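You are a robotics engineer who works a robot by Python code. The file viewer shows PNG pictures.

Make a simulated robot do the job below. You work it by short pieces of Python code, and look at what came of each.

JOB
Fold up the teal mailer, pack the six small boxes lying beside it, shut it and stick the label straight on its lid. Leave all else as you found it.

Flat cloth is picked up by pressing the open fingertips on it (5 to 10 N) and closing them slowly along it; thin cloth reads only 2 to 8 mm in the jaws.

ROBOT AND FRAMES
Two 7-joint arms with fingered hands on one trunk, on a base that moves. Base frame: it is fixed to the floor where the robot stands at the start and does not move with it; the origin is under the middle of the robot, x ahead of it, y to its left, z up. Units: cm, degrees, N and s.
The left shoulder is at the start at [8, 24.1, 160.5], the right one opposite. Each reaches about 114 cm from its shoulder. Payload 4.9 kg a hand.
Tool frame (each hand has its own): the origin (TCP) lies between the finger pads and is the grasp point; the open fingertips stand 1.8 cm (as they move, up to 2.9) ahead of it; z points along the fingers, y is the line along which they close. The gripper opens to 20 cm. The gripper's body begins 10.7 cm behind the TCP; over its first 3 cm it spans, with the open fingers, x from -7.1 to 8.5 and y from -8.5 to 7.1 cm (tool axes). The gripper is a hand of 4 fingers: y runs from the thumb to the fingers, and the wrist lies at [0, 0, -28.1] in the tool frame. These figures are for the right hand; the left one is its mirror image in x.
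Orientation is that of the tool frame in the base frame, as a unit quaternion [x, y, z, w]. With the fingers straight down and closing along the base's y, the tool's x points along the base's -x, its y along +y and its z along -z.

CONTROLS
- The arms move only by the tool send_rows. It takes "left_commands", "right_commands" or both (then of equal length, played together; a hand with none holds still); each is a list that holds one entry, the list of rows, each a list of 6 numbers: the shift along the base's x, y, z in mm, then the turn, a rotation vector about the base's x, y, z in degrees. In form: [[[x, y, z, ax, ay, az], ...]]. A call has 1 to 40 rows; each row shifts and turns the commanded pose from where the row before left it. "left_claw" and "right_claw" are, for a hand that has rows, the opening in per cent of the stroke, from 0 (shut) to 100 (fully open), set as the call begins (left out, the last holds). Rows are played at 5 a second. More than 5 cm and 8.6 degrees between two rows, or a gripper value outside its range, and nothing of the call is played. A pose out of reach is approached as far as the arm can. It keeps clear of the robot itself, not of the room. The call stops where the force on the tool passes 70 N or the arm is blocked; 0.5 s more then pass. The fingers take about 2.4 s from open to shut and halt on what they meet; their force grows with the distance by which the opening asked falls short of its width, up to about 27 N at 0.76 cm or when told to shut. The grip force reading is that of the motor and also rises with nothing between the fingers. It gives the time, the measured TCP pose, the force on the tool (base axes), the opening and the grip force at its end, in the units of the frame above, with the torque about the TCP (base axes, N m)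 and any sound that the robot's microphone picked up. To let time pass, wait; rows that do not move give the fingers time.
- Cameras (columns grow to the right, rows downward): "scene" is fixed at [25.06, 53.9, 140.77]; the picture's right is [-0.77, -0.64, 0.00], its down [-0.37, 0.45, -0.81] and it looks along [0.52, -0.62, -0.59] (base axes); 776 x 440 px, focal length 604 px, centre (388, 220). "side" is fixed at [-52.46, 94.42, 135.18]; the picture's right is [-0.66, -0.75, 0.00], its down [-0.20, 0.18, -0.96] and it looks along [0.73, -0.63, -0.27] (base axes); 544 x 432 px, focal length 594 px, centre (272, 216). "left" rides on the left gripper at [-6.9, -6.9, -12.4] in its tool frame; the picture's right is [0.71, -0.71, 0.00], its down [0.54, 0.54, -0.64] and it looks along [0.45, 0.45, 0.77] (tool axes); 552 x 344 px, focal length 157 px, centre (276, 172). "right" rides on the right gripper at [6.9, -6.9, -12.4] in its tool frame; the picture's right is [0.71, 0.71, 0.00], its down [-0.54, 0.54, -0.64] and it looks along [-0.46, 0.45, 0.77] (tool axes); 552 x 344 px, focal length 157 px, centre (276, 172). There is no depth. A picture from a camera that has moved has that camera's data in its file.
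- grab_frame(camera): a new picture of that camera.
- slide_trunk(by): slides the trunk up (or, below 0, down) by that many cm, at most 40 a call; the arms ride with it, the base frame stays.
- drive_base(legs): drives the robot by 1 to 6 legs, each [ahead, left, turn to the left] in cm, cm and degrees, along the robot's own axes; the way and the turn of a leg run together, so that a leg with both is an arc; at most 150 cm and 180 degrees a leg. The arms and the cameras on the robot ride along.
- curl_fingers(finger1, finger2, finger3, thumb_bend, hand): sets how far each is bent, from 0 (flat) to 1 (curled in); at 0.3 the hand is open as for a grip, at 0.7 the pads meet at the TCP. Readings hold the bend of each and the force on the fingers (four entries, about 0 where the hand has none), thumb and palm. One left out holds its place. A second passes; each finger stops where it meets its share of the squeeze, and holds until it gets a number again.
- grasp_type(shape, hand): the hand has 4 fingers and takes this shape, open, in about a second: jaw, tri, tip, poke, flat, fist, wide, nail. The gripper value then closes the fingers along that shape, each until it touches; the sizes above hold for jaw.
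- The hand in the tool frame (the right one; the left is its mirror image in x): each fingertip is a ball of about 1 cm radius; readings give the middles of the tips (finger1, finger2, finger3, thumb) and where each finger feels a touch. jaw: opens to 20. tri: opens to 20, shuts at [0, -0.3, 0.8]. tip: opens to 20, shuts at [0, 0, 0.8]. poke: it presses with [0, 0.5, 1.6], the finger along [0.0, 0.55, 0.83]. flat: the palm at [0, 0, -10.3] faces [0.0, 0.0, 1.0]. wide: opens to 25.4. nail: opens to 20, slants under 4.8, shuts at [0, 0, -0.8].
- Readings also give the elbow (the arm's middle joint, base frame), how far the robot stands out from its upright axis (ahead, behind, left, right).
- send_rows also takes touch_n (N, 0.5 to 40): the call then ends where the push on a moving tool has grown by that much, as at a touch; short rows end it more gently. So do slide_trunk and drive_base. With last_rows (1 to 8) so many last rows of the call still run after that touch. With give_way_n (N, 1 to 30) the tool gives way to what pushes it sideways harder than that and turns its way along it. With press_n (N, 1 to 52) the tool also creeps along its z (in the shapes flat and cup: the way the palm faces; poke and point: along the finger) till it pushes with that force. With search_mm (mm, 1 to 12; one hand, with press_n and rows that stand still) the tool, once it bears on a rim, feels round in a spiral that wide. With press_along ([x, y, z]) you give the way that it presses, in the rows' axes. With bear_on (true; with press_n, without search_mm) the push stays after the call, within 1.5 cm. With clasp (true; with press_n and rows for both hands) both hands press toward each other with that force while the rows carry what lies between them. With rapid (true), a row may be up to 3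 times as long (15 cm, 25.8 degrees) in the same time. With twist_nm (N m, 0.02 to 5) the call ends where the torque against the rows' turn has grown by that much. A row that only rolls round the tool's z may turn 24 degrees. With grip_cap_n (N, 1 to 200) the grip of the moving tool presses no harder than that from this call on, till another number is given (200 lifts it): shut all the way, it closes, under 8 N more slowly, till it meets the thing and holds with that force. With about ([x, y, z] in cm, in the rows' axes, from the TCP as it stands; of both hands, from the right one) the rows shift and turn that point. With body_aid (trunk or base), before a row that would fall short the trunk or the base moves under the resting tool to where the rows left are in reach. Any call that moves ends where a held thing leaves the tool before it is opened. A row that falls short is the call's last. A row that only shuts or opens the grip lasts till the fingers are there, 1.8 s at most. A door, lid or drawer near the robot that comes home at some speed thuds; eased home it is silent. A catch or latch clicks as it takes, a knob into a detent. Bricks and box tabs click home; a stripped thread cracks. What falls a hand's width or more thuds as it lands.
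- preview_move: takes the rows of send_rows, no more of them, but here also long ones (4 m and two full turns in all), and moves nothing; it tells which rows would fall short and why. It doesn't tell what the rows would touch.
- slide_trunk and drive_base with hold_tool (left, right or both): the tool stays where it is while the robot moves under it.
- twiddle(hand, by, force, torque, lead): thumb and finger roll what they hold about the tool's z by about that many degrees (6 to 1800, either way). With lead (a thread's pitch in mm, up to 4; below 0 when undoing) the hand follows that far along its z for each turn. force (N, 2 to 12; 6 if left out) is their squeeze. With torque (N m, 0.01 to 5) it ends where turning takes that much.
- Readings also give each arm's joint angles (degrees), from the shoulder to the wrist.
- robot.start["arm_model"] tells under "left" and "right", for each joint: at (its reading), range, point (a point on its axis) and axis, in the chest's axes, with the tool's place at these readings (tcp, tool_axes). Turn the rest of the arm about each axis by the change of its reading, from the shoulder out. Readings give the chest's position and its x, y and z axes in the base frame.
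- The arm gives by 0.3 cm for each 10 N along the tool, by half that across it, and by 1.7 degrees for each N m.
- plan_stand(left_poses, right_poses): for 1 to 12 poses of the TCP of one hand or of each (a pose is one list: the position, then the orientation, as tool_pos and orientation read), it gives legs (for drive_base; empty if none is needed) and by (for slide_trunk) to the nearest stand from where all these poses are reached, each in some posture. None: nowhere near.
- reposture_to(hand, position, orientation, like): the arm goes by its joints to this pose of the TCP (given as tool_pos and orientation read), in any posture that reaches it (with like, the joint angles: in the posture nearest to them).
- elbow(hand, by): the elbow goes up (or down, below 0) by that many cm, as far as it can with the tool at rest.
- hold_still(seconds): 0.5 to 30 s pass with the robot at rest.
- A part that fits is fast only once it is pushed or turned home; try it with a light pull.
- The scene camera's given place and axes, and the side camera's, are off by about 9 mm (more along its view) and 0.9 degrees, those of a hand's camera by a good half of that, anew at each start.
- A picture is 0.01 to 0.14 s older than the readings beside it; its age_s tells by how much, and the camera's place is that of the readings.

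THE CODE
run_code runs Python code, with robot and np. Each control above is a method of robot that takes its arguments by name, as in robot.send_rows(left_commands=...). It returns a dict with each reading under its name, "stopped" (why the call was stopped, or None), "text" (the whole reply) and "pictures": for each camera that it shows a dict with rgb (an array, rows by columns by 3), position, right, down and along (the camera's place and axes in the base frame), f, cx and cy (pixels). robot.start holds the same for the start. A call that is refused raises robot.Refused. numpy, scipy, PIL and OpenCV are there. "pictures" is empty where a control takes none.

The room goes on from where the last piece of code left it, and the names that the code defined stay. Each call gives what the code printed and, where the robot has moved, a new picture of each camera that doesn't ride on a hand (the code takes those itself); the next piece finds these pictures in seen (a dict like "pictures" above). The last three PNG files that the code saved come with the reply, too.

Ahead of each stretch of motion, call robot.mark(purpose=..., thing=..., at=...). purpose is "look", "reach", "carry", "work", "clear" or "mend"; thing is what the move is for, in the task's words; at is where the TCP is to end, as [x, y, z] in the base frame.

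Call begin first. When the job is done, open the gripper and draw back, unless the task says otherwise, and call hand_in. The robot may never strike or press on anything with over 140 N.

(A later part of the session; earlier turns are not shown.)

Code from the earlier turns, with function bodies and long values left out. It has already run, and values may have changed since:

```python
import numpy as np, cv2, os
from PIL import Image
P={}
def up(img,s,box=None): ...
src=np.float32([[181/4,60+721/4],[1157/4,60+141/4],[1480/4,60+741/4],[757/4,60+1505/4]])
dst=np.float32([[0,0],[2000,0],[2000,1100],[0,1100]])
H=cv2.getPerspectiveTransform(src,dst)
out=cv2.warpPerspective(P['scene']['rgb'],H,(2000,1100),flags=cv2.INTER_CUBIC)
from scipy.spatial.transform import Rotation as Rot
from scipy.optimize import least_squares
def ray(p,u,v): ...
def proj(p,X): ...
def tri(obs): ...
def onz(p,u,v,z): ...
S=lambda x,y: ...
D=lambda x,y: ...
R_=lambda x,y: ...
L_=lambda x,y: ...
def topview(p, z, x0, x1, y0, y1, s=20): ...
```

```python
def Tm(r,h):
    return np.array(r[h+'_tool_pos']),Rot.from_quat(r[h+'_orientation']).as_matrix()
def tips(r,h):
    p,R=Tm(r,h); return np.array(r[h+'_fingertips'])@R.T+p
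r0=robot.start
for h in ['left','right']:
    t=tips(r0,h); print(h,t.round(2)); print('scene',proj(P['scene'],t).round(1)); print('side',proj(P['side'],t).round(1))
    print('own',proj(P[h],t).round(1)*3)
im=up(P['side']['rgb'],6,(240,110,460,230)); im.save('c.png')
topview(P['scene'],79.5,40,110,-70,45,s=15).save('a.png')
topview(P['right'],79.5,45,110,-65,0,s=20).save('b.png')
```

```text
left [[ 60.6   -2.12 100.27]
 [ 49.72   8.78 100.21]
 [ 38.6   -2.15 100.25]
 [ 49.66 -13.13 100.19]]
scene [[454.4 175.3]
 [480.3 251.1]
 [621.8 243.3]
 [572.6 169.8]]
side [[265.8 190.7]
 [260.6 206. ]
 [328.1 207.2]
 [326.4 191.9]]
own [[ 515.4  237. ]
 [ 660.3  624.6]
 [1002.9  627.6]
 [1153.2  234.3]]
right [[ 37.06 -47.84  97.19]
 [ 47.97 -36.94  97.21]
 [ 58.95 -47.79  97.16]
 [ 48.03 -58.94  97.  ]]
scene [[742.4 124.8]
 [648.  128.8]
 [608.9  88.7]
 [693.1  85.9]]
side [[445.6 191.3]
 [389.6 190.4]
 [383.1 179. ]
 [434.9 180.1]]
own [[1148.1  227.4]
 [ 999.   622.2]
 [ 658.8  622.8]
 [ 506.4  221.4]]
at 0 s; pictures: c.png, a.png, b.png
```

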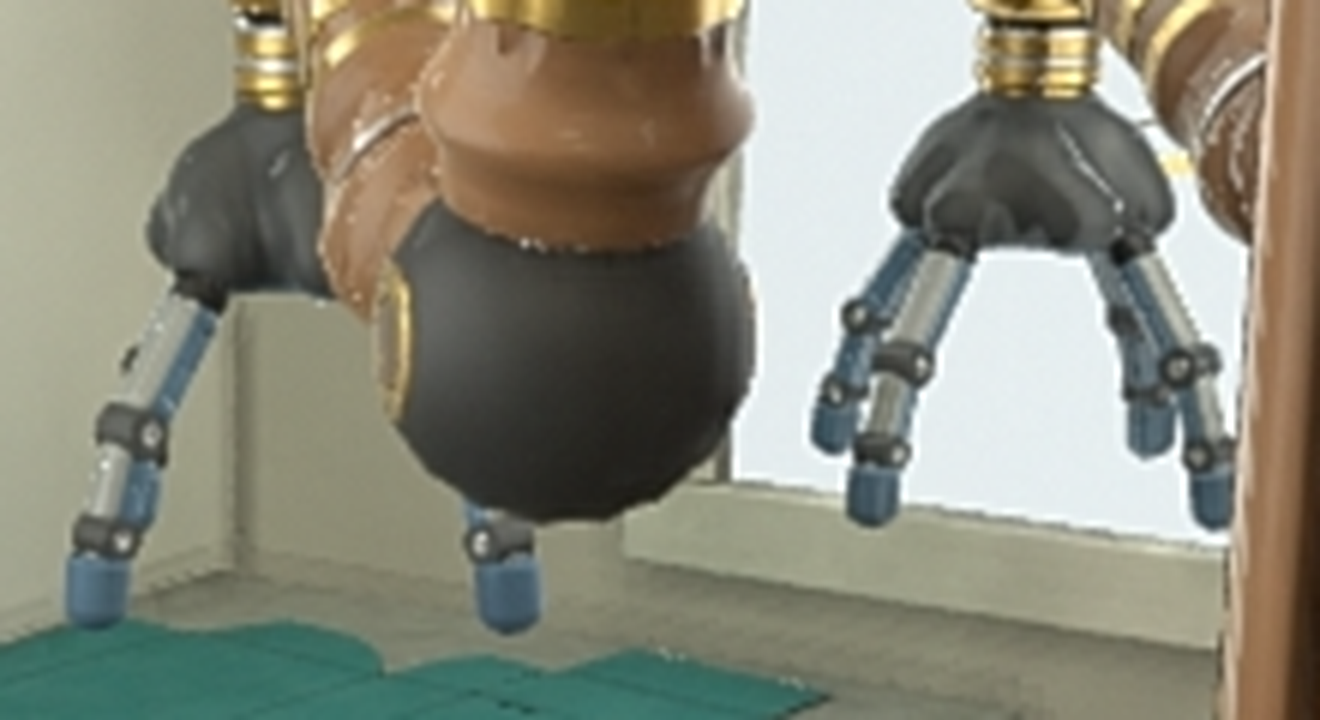

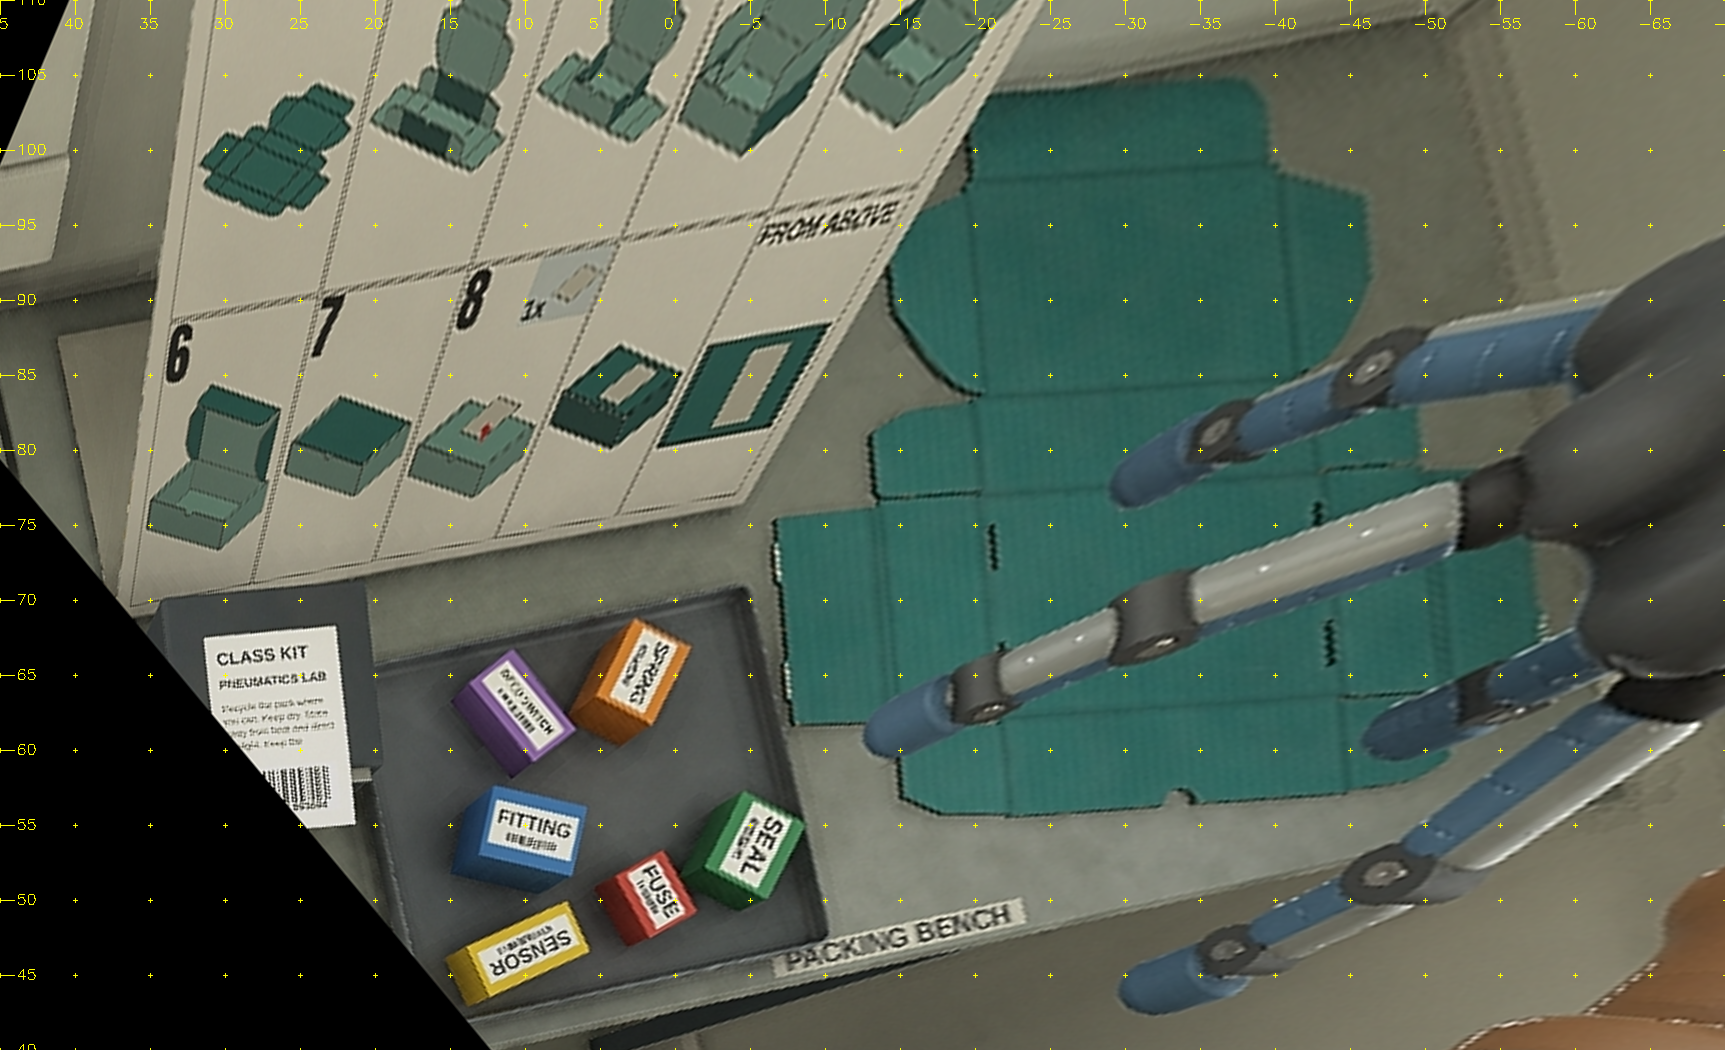

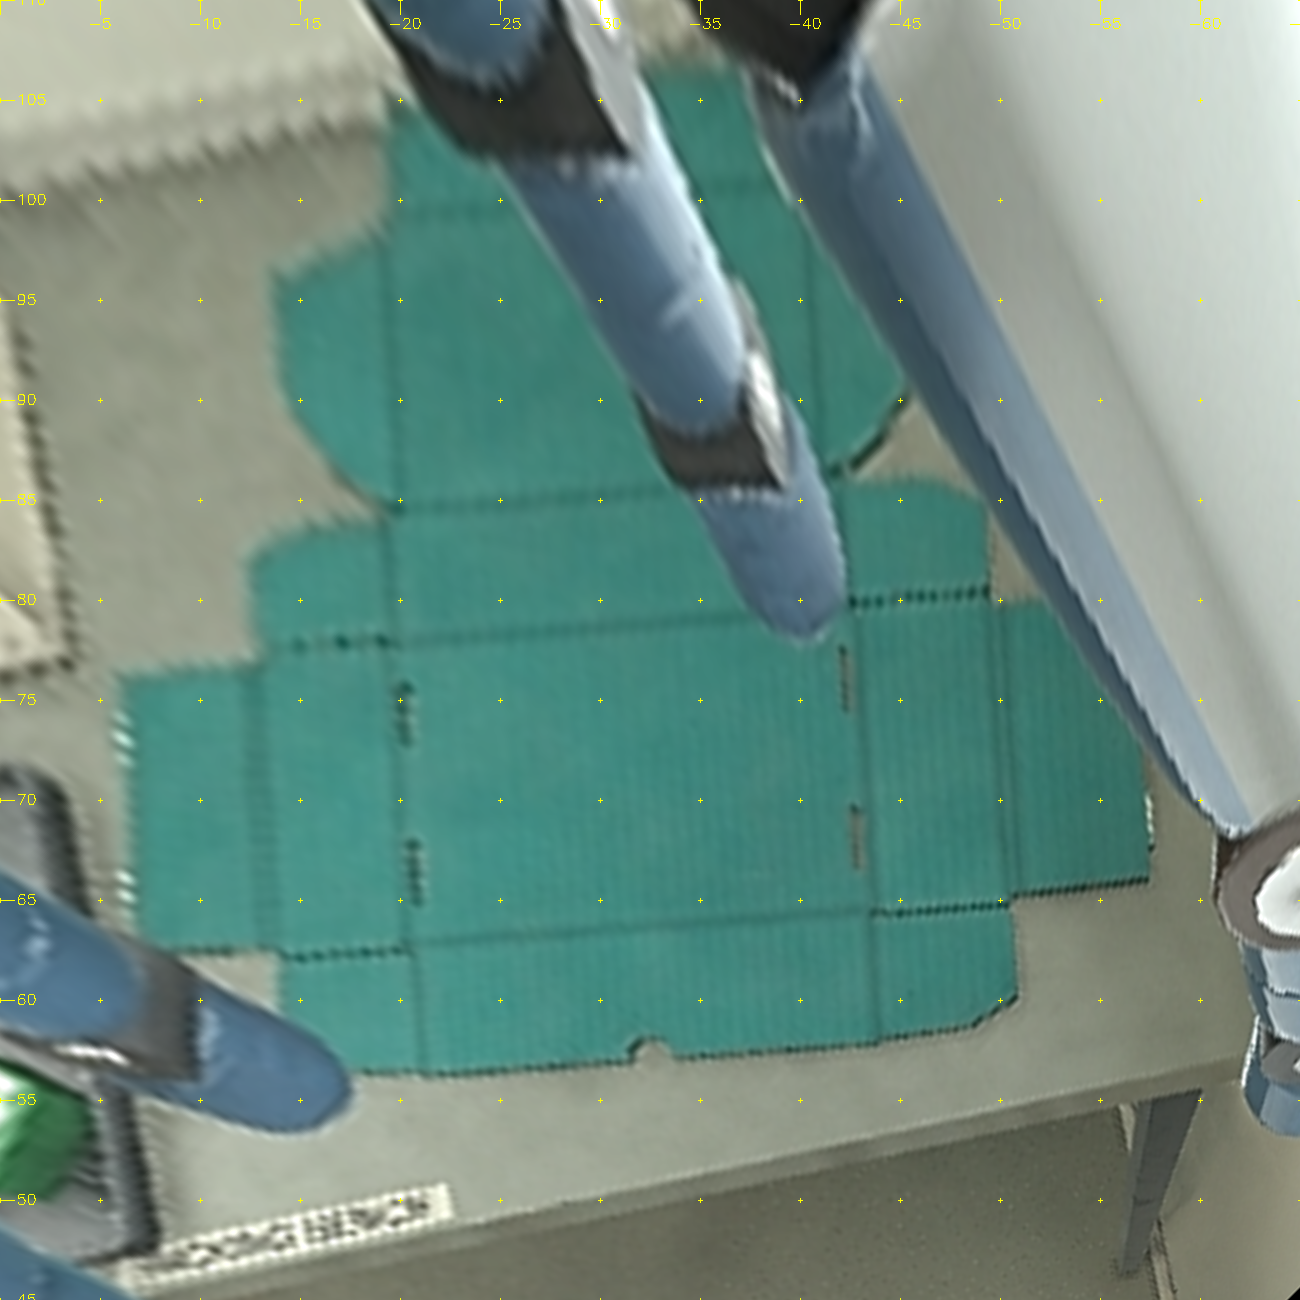

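```python
def adj(p,q):
    # q: 3 shift (cm, camera axes) + 3 rot (deg, camera axes)
    C=np.stack([p['right'],p['down'],p['along']],1)
    U,_,Vt=np.linalg.svd(C); C=U@Vt
    C2=C@Rot.from_rotvec(np.radians(q[3:])).as_matrix()
    o=dict(p); o['position']=p['position']+C@q[:3]; o['right'],o['down'],o['along']=C2.T
    return o
def tv2px(cam,c,r,x1,y1,s,z=79.5):
    return tuple(proj(P[cam],[x1-r/s,y1-c/s,z]))
st=lambda c,r:('scene',)+tv2px('scene',c,r,110,45,15)
rt=lambda c,r:('right',)+tv2px('right',c,r,110,0,20)
s_=lambda x,y:('scene',320+x/4,90+y/4)
d_=lambda x,y:('side',100+x/5,190+y/5)
d6=lambda x,y:('side',240+x/6,110+y/6)
l_=lambda x,y:('left',x/3,y/3)
r_=lambda x,y:('right',x/3,y/3)
plane=[[st(993,546),rt(404,714),d_(900,265)],[st(1330,643),rt(857,838),d_(1228,213)],[st(1180,790),rt(652,1039)],
[st(1003,717),rt(413,946)],[st(1343,698),rt(870,911)],[st(981,493),rt(393,641)],[st(1008,815),rt(421,1075)],[st(1348,793),rt(880,1042)],
[st(983,396),rt(400,512)],[st(776,520),rt(122,677),d_(697,315)],[s_(568,728),d_(880,359),l_(729,53)],[rt(416,872),d_(999,293)],[rt(845,680),d_(1130,188)],[rt(1148,880),d_(1392,180)]]
free=[[st(1023,899),rt(447,1185)],[s_(925,865),d_(1065,415),l_(918,268)],
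[s_(722,795),l_(820,213)],[s_(806,888),l_(841,309)],[s_(692,932),l_(779,331)],[s_(613,826),l_(742,242)],
[s_(603,1121),l_(720,440),d_(772,466)],[s_(719,1139),l_(767,449),d_(840,478)],[s_(690,1335),l_(747,517),d_(736,530)],[s_(563,1316),l_(703,508),d_(705,517)],
[s_(196,1320),d_(461,441)]]
tl=tips(r0,'left');tr=tips(r0,'right')
known=[(tl[0],s_(555,335)),(tl[1],s_(669,640)),(tl[2],s_(1253,602)),(tl[3],s_(1044,305)),
(tl[1],d6(97,605)),(tl[2],d6(507,607)),(tr[0],d6(1215,508)),(tr[1],d6(871,504)),(tr[2],d6(832,433)),(tr[3],d6(1150,436)),
(tl[1],l_(662,627)),(tl[2],l_(1010,627)),(tr[1],r_(1003,616)),(tr[2],r_(655,617))]
cams=['scene','side','left','right']
def res(x):
    C={c:adj(P[c],x[6*i:6*i+6]) for i,c in enumerate(cams)}
    out=[]
    for i,c in enumerate(cams):
        k=1 if i<2 else 0.55
        out+=list(x[6*i:6*i+3]/(0.6*k))+list(x[6*i+3:6*i+6]/(0.6*k))
    z=x[24];k=25
    for ob in plane:
        X=[x[k],x[k+1],z];k+=2
        for c,u,v in ob: out+=list((proj(C[c],X)-[u,v])/0.5)
    for ob in free:
        X=x[k:k+3];k+=3
        for c,u,v in ob: out+=list((proj(C[c],X)-[u,v])/0.6)
    for X,(c,u,v) in known: out+=list((proj(C[c],X)-[u,v])/(1.0 if c in cams[:2] else 1.5))
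    return np.array(out)
x0=[0]*24+[79.5]
for ob in plane: x0+=list(onz(P[ob[0][0]],ob[0][1],ob[0][2],79.5)[:2])
for ob in free: x0+=list(tri([(P[c],u,v) for c,u,v in ob])[0])
sol=least_squares(res,np.array(x0),loss='soft_l1')
print(sol.x[:24].reshape(4,6).round(2),sol.x[24]); print(np.round(sol.fun[24:],1))
Q={c:sol.x[6*i:6*i+6] for i,c in enumerate(cams)}
print(sol.x[25:25+2*len(plane)].reshape(-1,2).round(2)); print(sol.x[25+2*len(plane):].reshape(-1,3).round(2))
cov=np.linalg.inv(sol.jac.T@sol.jac); print(np.sqrt(np.diag(cov))[:29].round(2))
```

```text
[[-0.44  1.06  1.3   0.78 -0.1   0.32]
 [ 0.6  -0.36  0.25  0.26  0.13  0.35]
 [-0.13 -0.07 -0.06  0.04 -0.15  0.19]
 [ 0.01  0.22  0.27 -0.14  0.14  0.07]] 80.0394274893434
[-0.1  0.4 -0.4 -0.1  0.1 -0.1 -0.1 -0.3  0.1 -0.6 -0.5  0.6  0.  -0.2
  0.2  0.1  0.1  0.7 -0.9  0.2 -0.5  0.1  0.1 -1.1  0.  -0.1  0.2  0.1
  0.2  0.1 -0.2  0.4  0.2 -0.7  0.3  0.3  0.1 -0.2  0.2  0.4 -0.1 -0.2
  1.1  0.1  0.1 -2.3 -0.3 -0.5 -5.3  1.9  1.2  0.  -0.1 -0.5 -0.3  0.1
 -0.2  0.  -0.   0.9  0.1  0.3  0.6 -0.6 -0.  -0.   0.  -0.  -0.1  0.2
 -1.1 -0.2  1.   0.   1.3  0.1 -2.3 -0.2  0.1  0.  -0.2 -0.   0.7  0.1
 -1.3 -0.2  0.1  0.  -0.1 -0.  -0.3  0.   0.7  0.  -0.1 -0.2 -0.1  0.2
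 -0.1 -0.1  0.3 -0.3 -0.1  0.1 -1.4  0.1 12.9 -0.   0.1 -0.4  0.3  0.4
 -0.5  0.9 -0.3  0.1  1.  -0.2  1.1  0.2  0.4 -0.7 -1.2  0.2 -1.1  1.6
  0.4 -0.5 -0.4 -0.1 -0.5 -0.5  0.9 -0.4  1.   0.  -0.2  0.3  0.8 -0.1
 -0.7  0.4 -0.7  0.3  0.1  0.3]
[[ 74.02 -20.44]
 [ 67.73 -42.75]
 [ 57.98 -32.59]
 [ 62.69 -20.89]
 [ 64.09 -43.44]
 [ 77.58 -19.79]
 [ 56.28 -21.17]
 [ 57.82 -43.79]
 [ 84.02 -20.05]
 [ 75.74  -6.22]
 [ 62.25  -7.36]
 [ 66.14 -21.07]
 [ 75.61 -42.11]
 [ 65.78 -56.96]]
[[ 50.87 -22.3   79.85]
 [ 47.89  -8.01  80.99]
 [ 54.6   -5.67  82.06]
 [ 49.94  -3.09  82.31]
 [ 51.89   0.85  82.06]
 [ 56.66  -1.62  82.27]
 [ 49.62   9.84  82.48]
 [ 46.61   8.09  82.31]
 [ 43.59  14.66  82.45]
 [ 46.65  16.34  82.47]
 [ 52.05  25.52  87.17]]
[0.26 0.27 0.43 0.21 0.2  0.19 0.51 0.48 0.55 0.18 0.19 0.23 0.18 0.17
 0.19 0.29 0.3  0.28 0.18 0.16 0.24 0.22 0.29 0.23 0.16 0.2  0.19 0.2
 0.2 ]
at 0 s; pictures: none, as the robot has not moved
```

```python
def fix(p,c): return adj(p,Q[c])
C0={c:fix(P[c],c) for c in cams}
topview(C0['scene'],80.0,50,108,-62,-2,s=25).save('a.png')
topview(C0['right'],80.0,50,108,-62,-2,s=25).save('b.png')
topview(C0['side'],80.0,40,115,-70,45,s=12).save('c.png')
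```

```text
at 0 s; pictures: a.png, b.png, c.png
```

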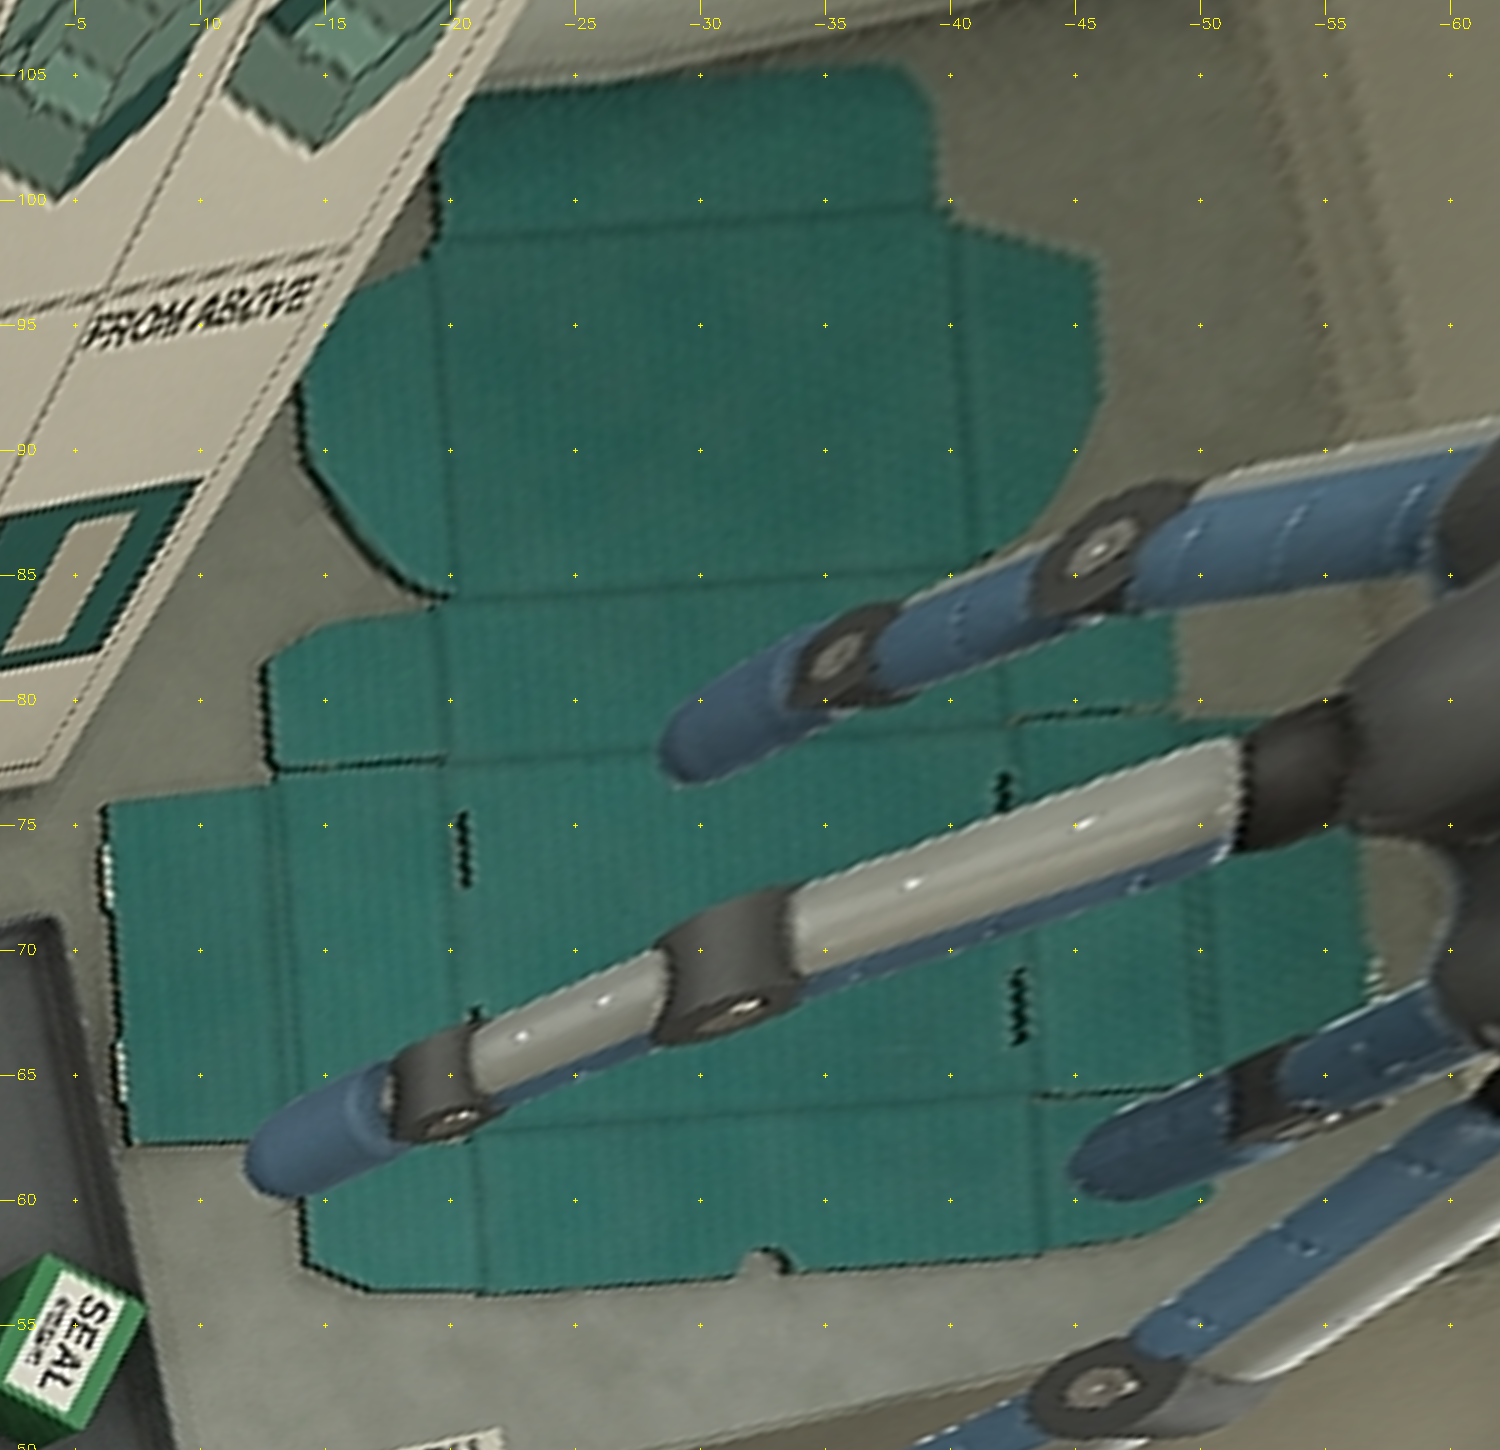

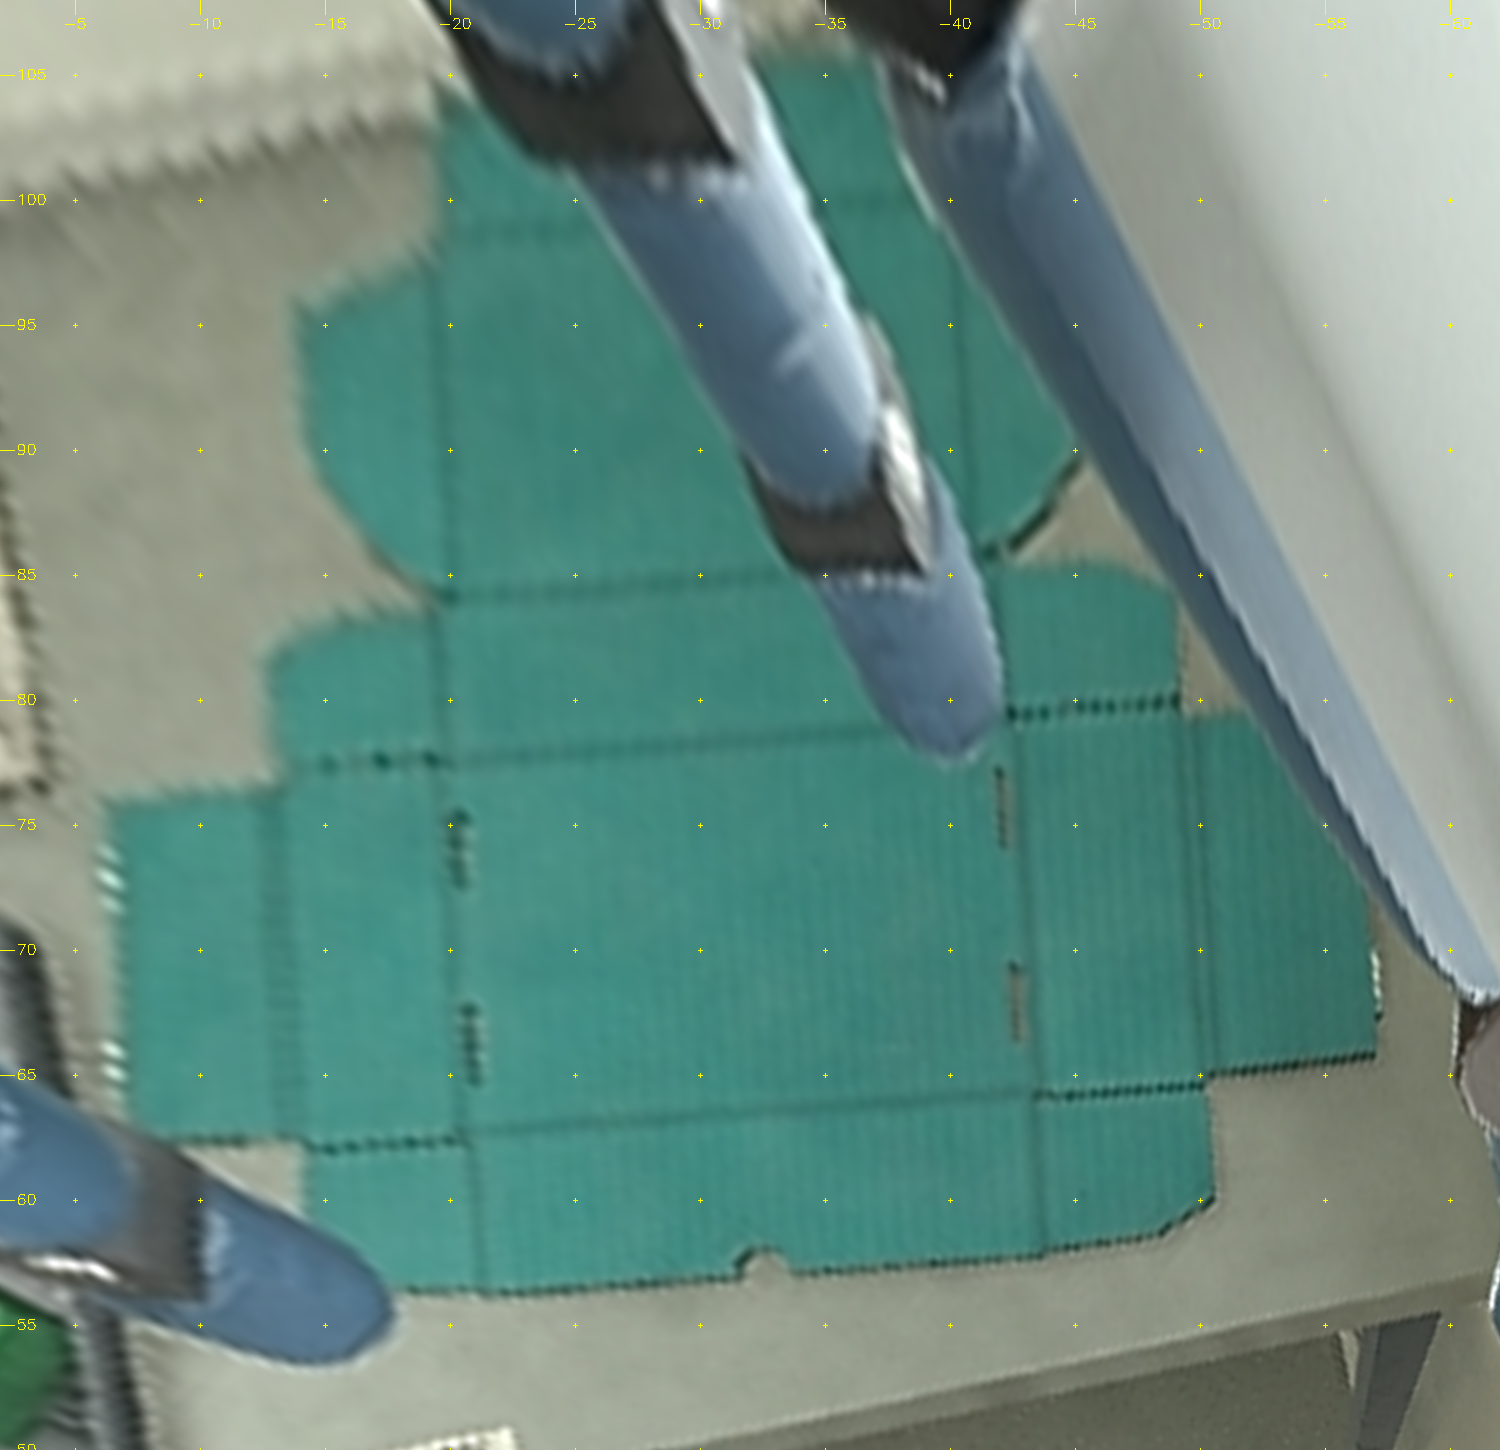

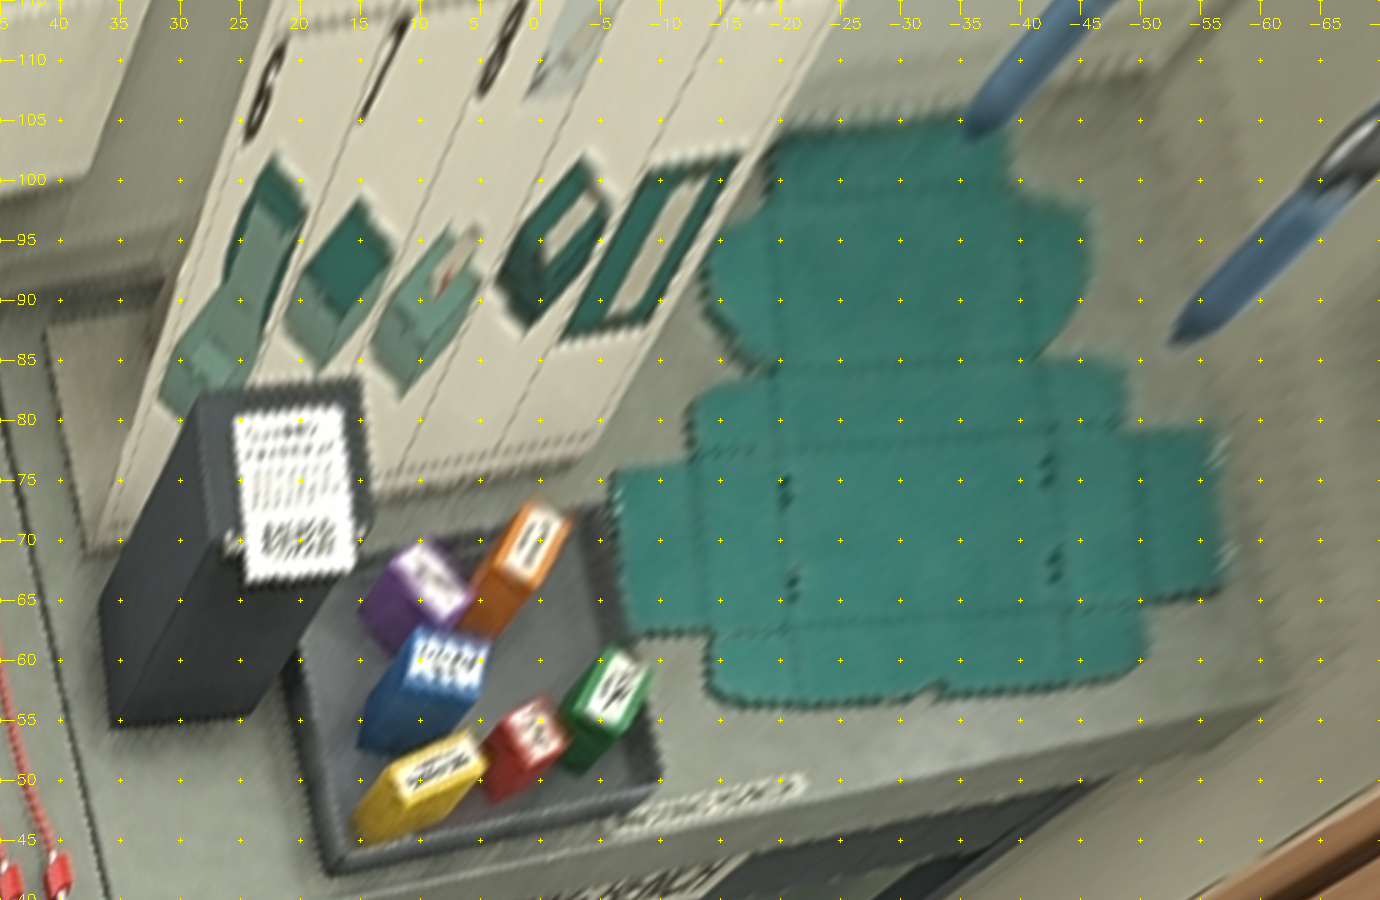

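```python
import time
up(P['scene']['rgb'],4,(380,0,776,300)).save('a.png')
up(P['side']['rgb'],4,(250,0,544,432)).save('b.png')
topview(C0['right'],79.85,35,85,-72,8,s=20).save('c.png')
```

```text
at 0 s; pictures: a.png, b.png, c.png
```

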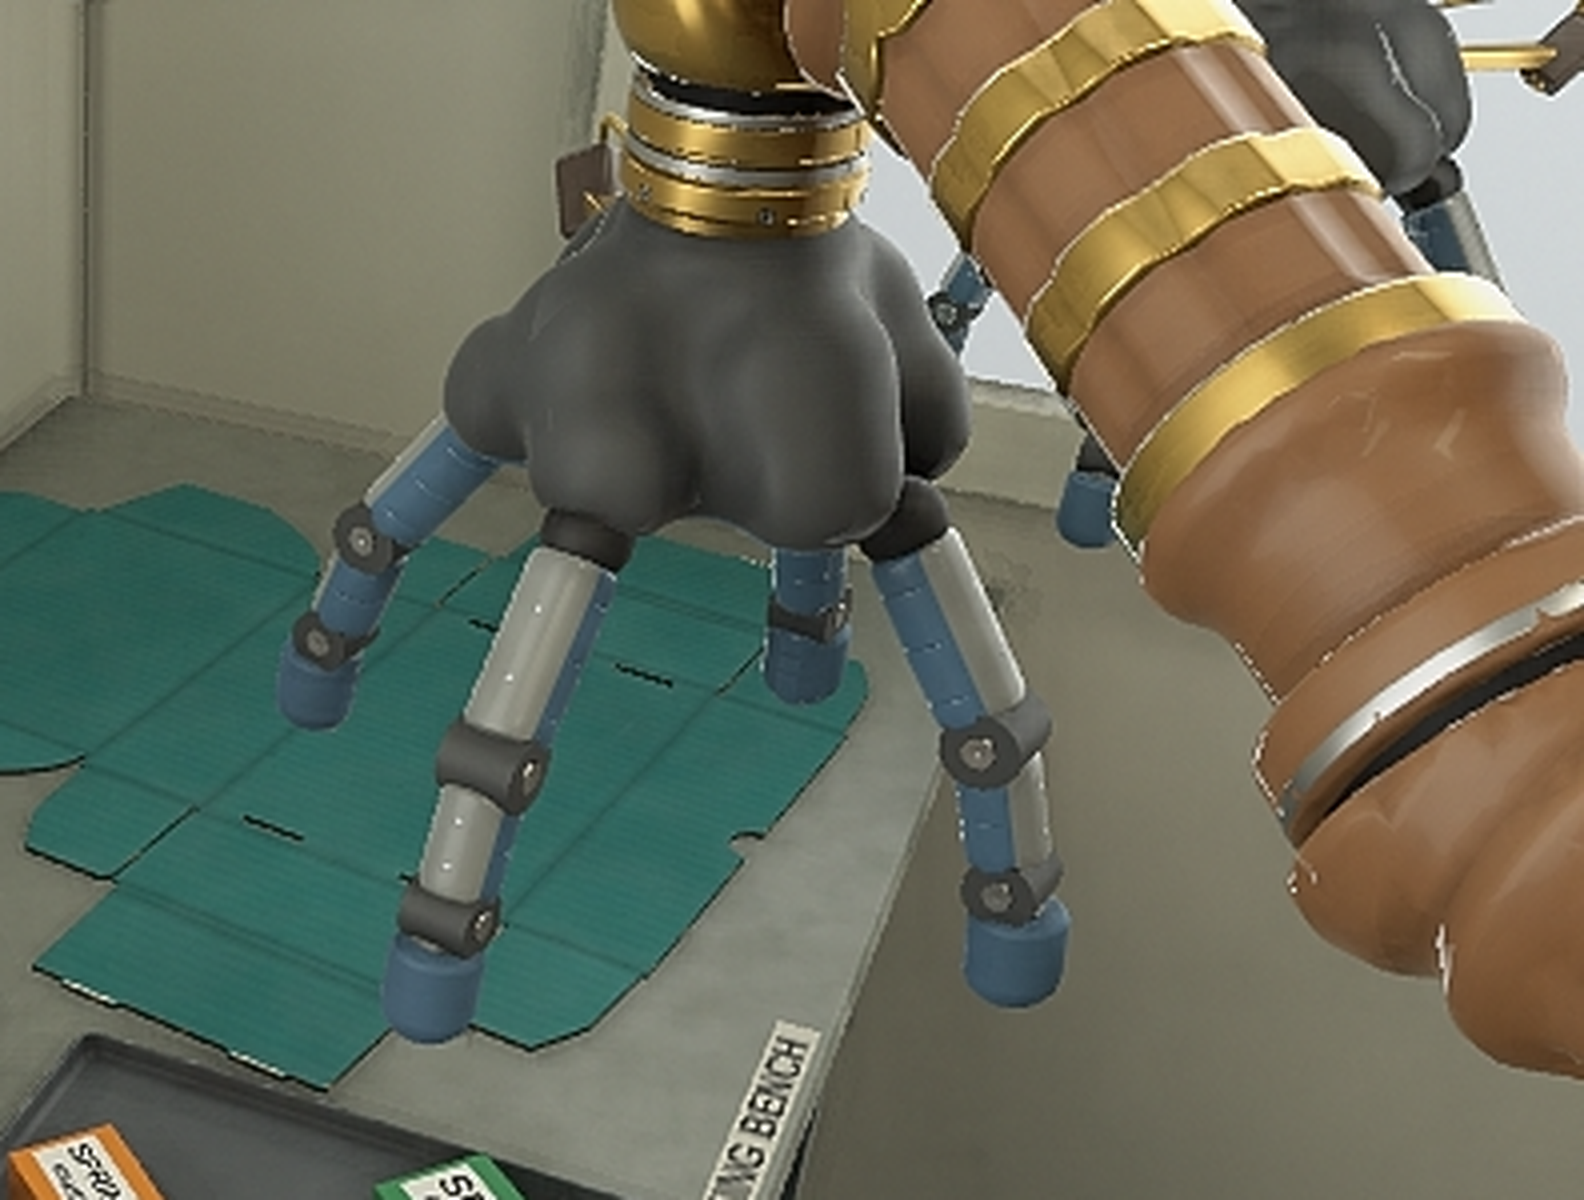

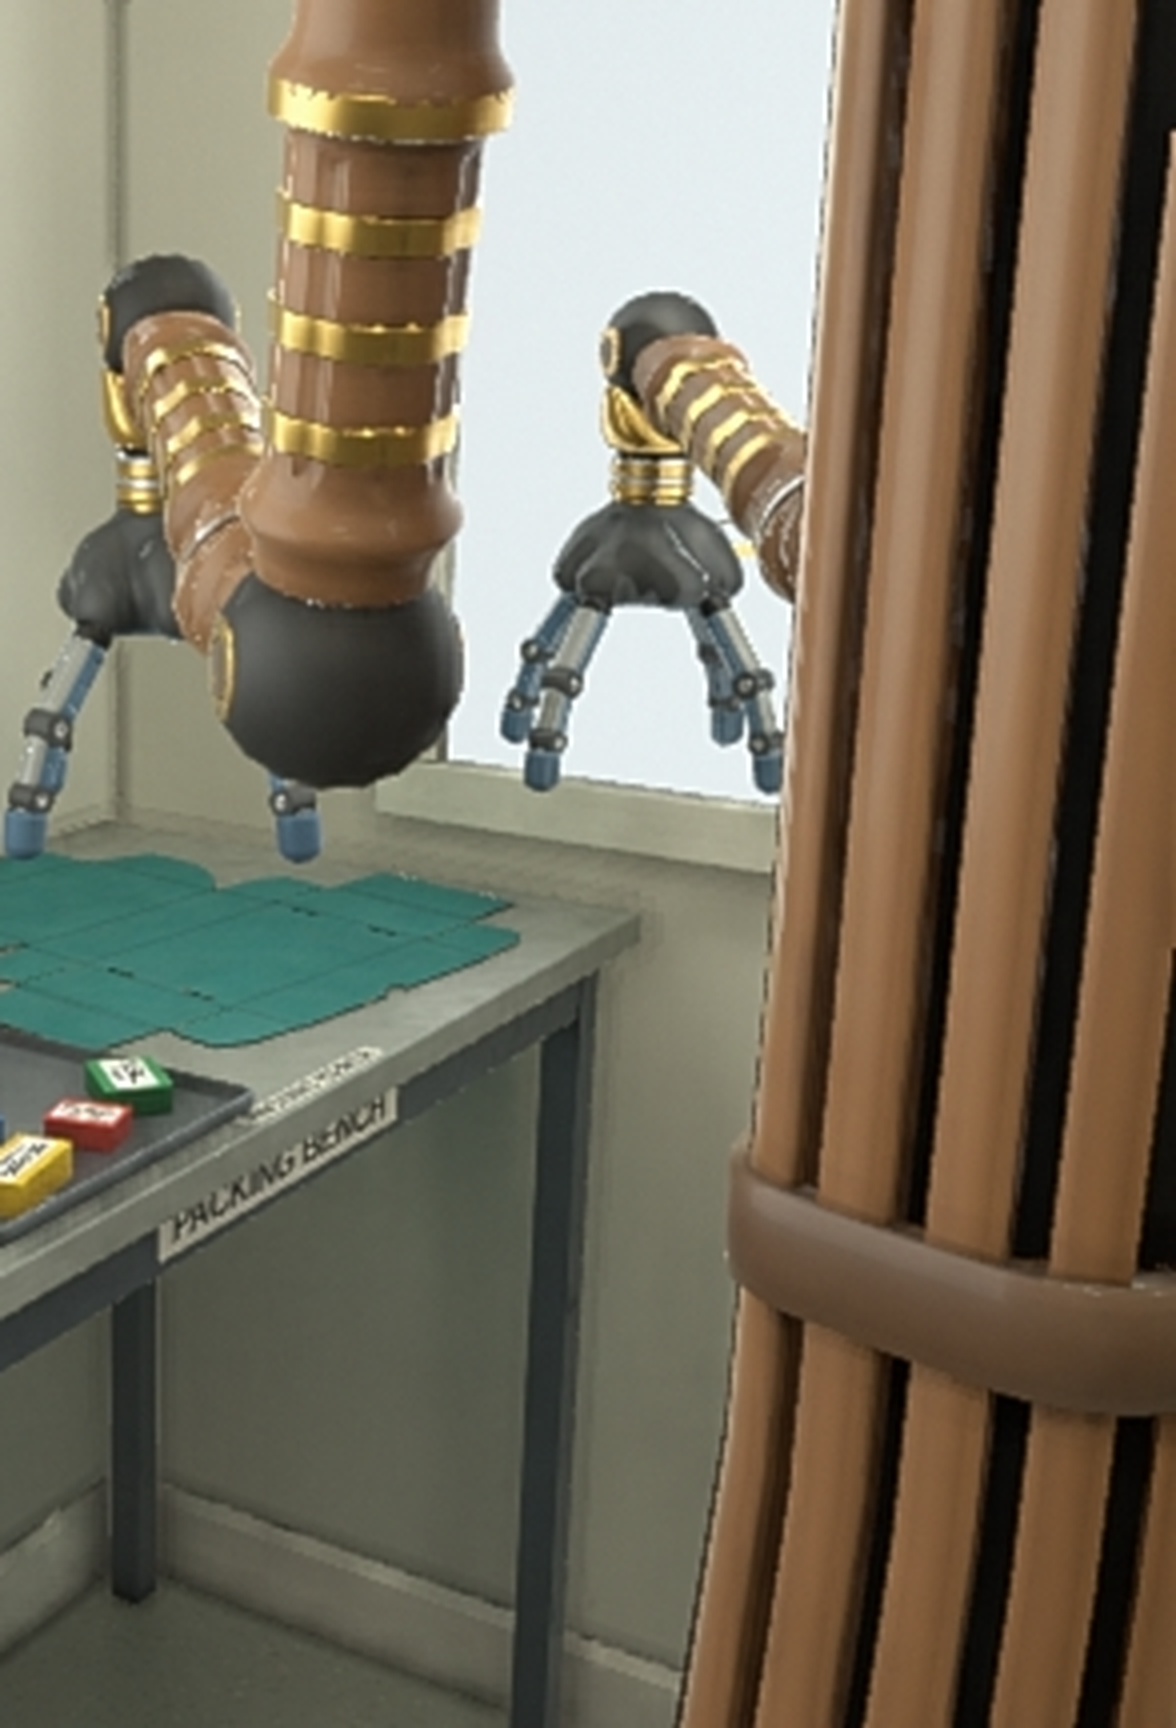

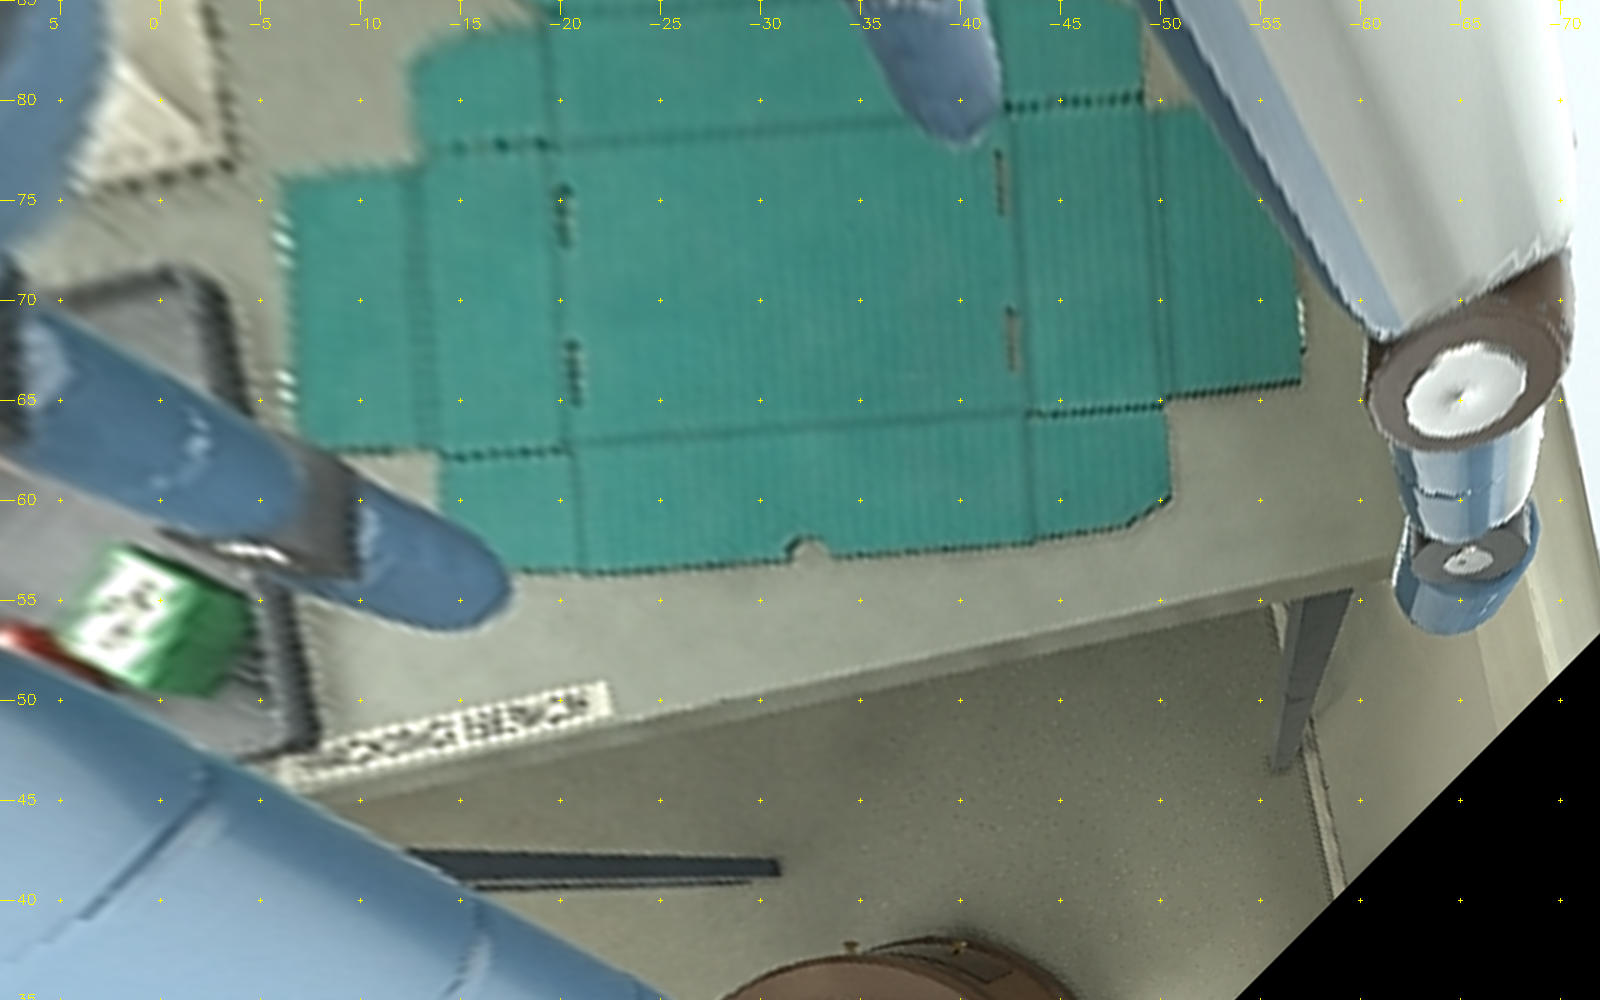

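```python
lib='''
import numpy as np, cv2
from PIL import Image
from scipy.spatial.transform import Rotation as Rot, Slerp
from scipy.optimize import least_squares
def Rz(d): return Rot.from_euler('z',d,degrees=True).as_matrix()
def Ry(d): return Rot.from_euler('y',d,degrees=True).as_matrix()
def Rx(d): return Rot.from_euler('x',d,degrees=True).as_matrix()
TH=12.0; RT=Rz(TH); ZT=79.85
def T2B(p): return RT@np.array(p,float)+[0,0,ZT]
def B2T(p): return (np.array(p,float)-[0,0,ZT])@RT
class Fr:
    def __init__(s,a,b,h): s.a,s.b,s.h=a,b,h; s.R=RT@Rz(h); s.o=T2B([a,b,0])
    def p(s,q): return np.array(q,float)@s.R.T+s.o
    def inv(s,X): return (np.array(X,float)-s.o)@s.R
    def ori(s,R): return s.R@R
TF=Fr(0,0,0)
DOWN=np.diag([-1.,1.,-1.])
def ori(az,tilt,roll):
    # fingers point down, leaned by tilt toward azimuth az (0 = away from the robot, 90 = left); roll about own z
    return Rz(az)@Ry(-tilt)@DOWN@Rz(roll)
'''
exec(lib)
AM=robot.start['arm_model']
def fk(h,q):
    m=AM[h]; R=np.eye(3); t=np.zeros(3); pts=[]
    for i in range(7):
        p=np.array(m['point'][i]); ax=np.array(m['axis'][i]); ax=ax/np.linalg.norm(ax)
        pts.append(R@p+t)
        Ri=Rot.from_rotvec(ax*np.radians(q[i]-m['at'][i])).as_matrix()
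        t=R@(p-Ri@p)+t; R=R@Ri
    A=np.array(m['tool_axes']).T; U,_,Vt=np.linalg.svd(A); A=U@Vt
    return R@np.array(m['tcp'])+t,R@A,np.array(pts)
def ik(h,p,R,chest,hd,q0=None):
    Rc=Rz(hd); pc=Rc.T@(np.array(p)-chest); Rl=Rc.T@R
    m=AM[h]; lo,hi=np.array(m['range']).T
    q0=np.array(m['at'] if q0 is None else q0,float)
    def f(q):
        pp,RR,pts=fk(h,q)
        return np.r_[pp-pc,30*Rot.from_matrix(RR@Rl.T).as_rotvec(),0.01*(pts[3][2]+50),0.001*(q-q0)]
    s=least_squares(f,np.clip(q0,lo+1,hi-1),bounds=(lo,hi))
    pts=fk(h,s.x)[2]@Rc.T+chest
    return s.x,np.linalg.norm(s.fun[:6]),pts
ch=T2B([-3,-28,0]); ch[2]=157
for roll in [45,135,-45,-135]:
    R=TF.ori(ori(0,55,roll))
    best=min([ik('right',T2B([48,-47,5]),R,ch,12,q0=np.r_[AM['right']['at'][:6],j7]) for j7 in (-120,0,120)],key=lambda z:z[1])
    print('R',roll,best[0].round(0),round(best[1],2),'elbow',B2T(best[2][3]).round(0),'cam dir',(RT.T@R@[.707,-.707,0]).round(2))
for az,tilt,pos in [(-90,20,[65,-33,2]),(-90,35,[47,-33,9]),(0,25,[34,-40,0]),(-30,30,[44,-40,5])]:
  for roll in [90,-90]:
    R=TF.ori(ori(az,tilt,roll))
    best=min([ik('left',T2B(pos),R,ch,12,q0=np.r_[AM['left']['at'][:6],j7]) for j7 in (-120,0,120)],key=lambda z:z[1])
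    print('L',az,tilt,roll,best[0].round(0),round(best[1],2),'elbow',B2T(best[2][3]).round(0),'y',(RT.T@R[:,1]).round(2),'cam dir',(RT.T@R@[-.707,-.707,0]).round(2))
```

```text
R 45 [-11. -29.  -1. 103. -27. -23. -13.] 0.0 elbow [-13. -55.  36.] cam dir [-0.57  0.   -0.82]
R 135 [-20. -29.   3. 103. -33. -25.  87.] 0.0 elbow [-12. -58.  36.] cam dir [-0.  1. -0.]
R -45 [  -1.  -29.   -6.  103.  -19.  -21. -115.] 0.0 elbow [-13. -52.  36.] cam dir [ 0. -1.  0.]
R -135 [ -32.  -29.    8.  103.  -39.  -28. -172.] 0.0 elbow [-11. -62.  36.] cam dir [ 0.57 -0.    0.82]
L -90 20 90 [-23.  26.   9.  55.  16. -76. -78.] 0.0 elbow [ 26. -12.  39.] y [ 0.   -0.94  0.34] cam dir [-0.71  0.66 -0.24]
L -90 20 -90 [-26.  26.  14.  55.  14. -77. 100.] 0.0 elbow [ 26. -13.  39.] y [-0.    0.94 -0.34] cam dir [ 0.71 -0.66  0.24]
L -90 35 90 [-22.  -2.   4.  97.  33. -85. -73.] 0.0 elbow [ 7. -5. 32.] y [ 0.   -0.82  0.57] cam dir [-0.71  0.58 -0.41]
L -90 35 -90 [-22.  -2.   5.  97.  33. -84. 107.] 0.0 elbow [ 7. -4. 32.] y [ 0.    0.82 -0.57] cam dir [ 0.71 -0.58  0.41]
L 0 25 90 [-50.  -6. -12.  92. -24. -75.  66.] 0.0 elbow [ 3. -4. 32.] y [0.91 0.   0.42] cam dir [-0.64 -0.71 -0.3 ]
L 0 25 -90 [ -47.   -6.  -15.   92.  -24.  -75. -114.] 0.0 elbow [ 3. -4. 32.] y [-0.91  0.   -0.42] cam dir [0.64 0.71 0.3 ]
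L -30 30 90 [-37.  -7.  -9.  99. -10. -63.  18.] 0.0 elbow [ 3. -3. 32.] y [ 0.75 -0.43  0.5 ] cam dir [-0.88 -0.31 -0.35]
L -30 30 -90 [ -41.   -7.   -5.   99.  -10.  -63. -162.] 0.0 elbow [ 3. -3. 32.] y [-0.75  0.43 -0.5 ] cam dir [0.88 0.31 0.35]
at 0 s; pictures: none, as the robot has not moved
```

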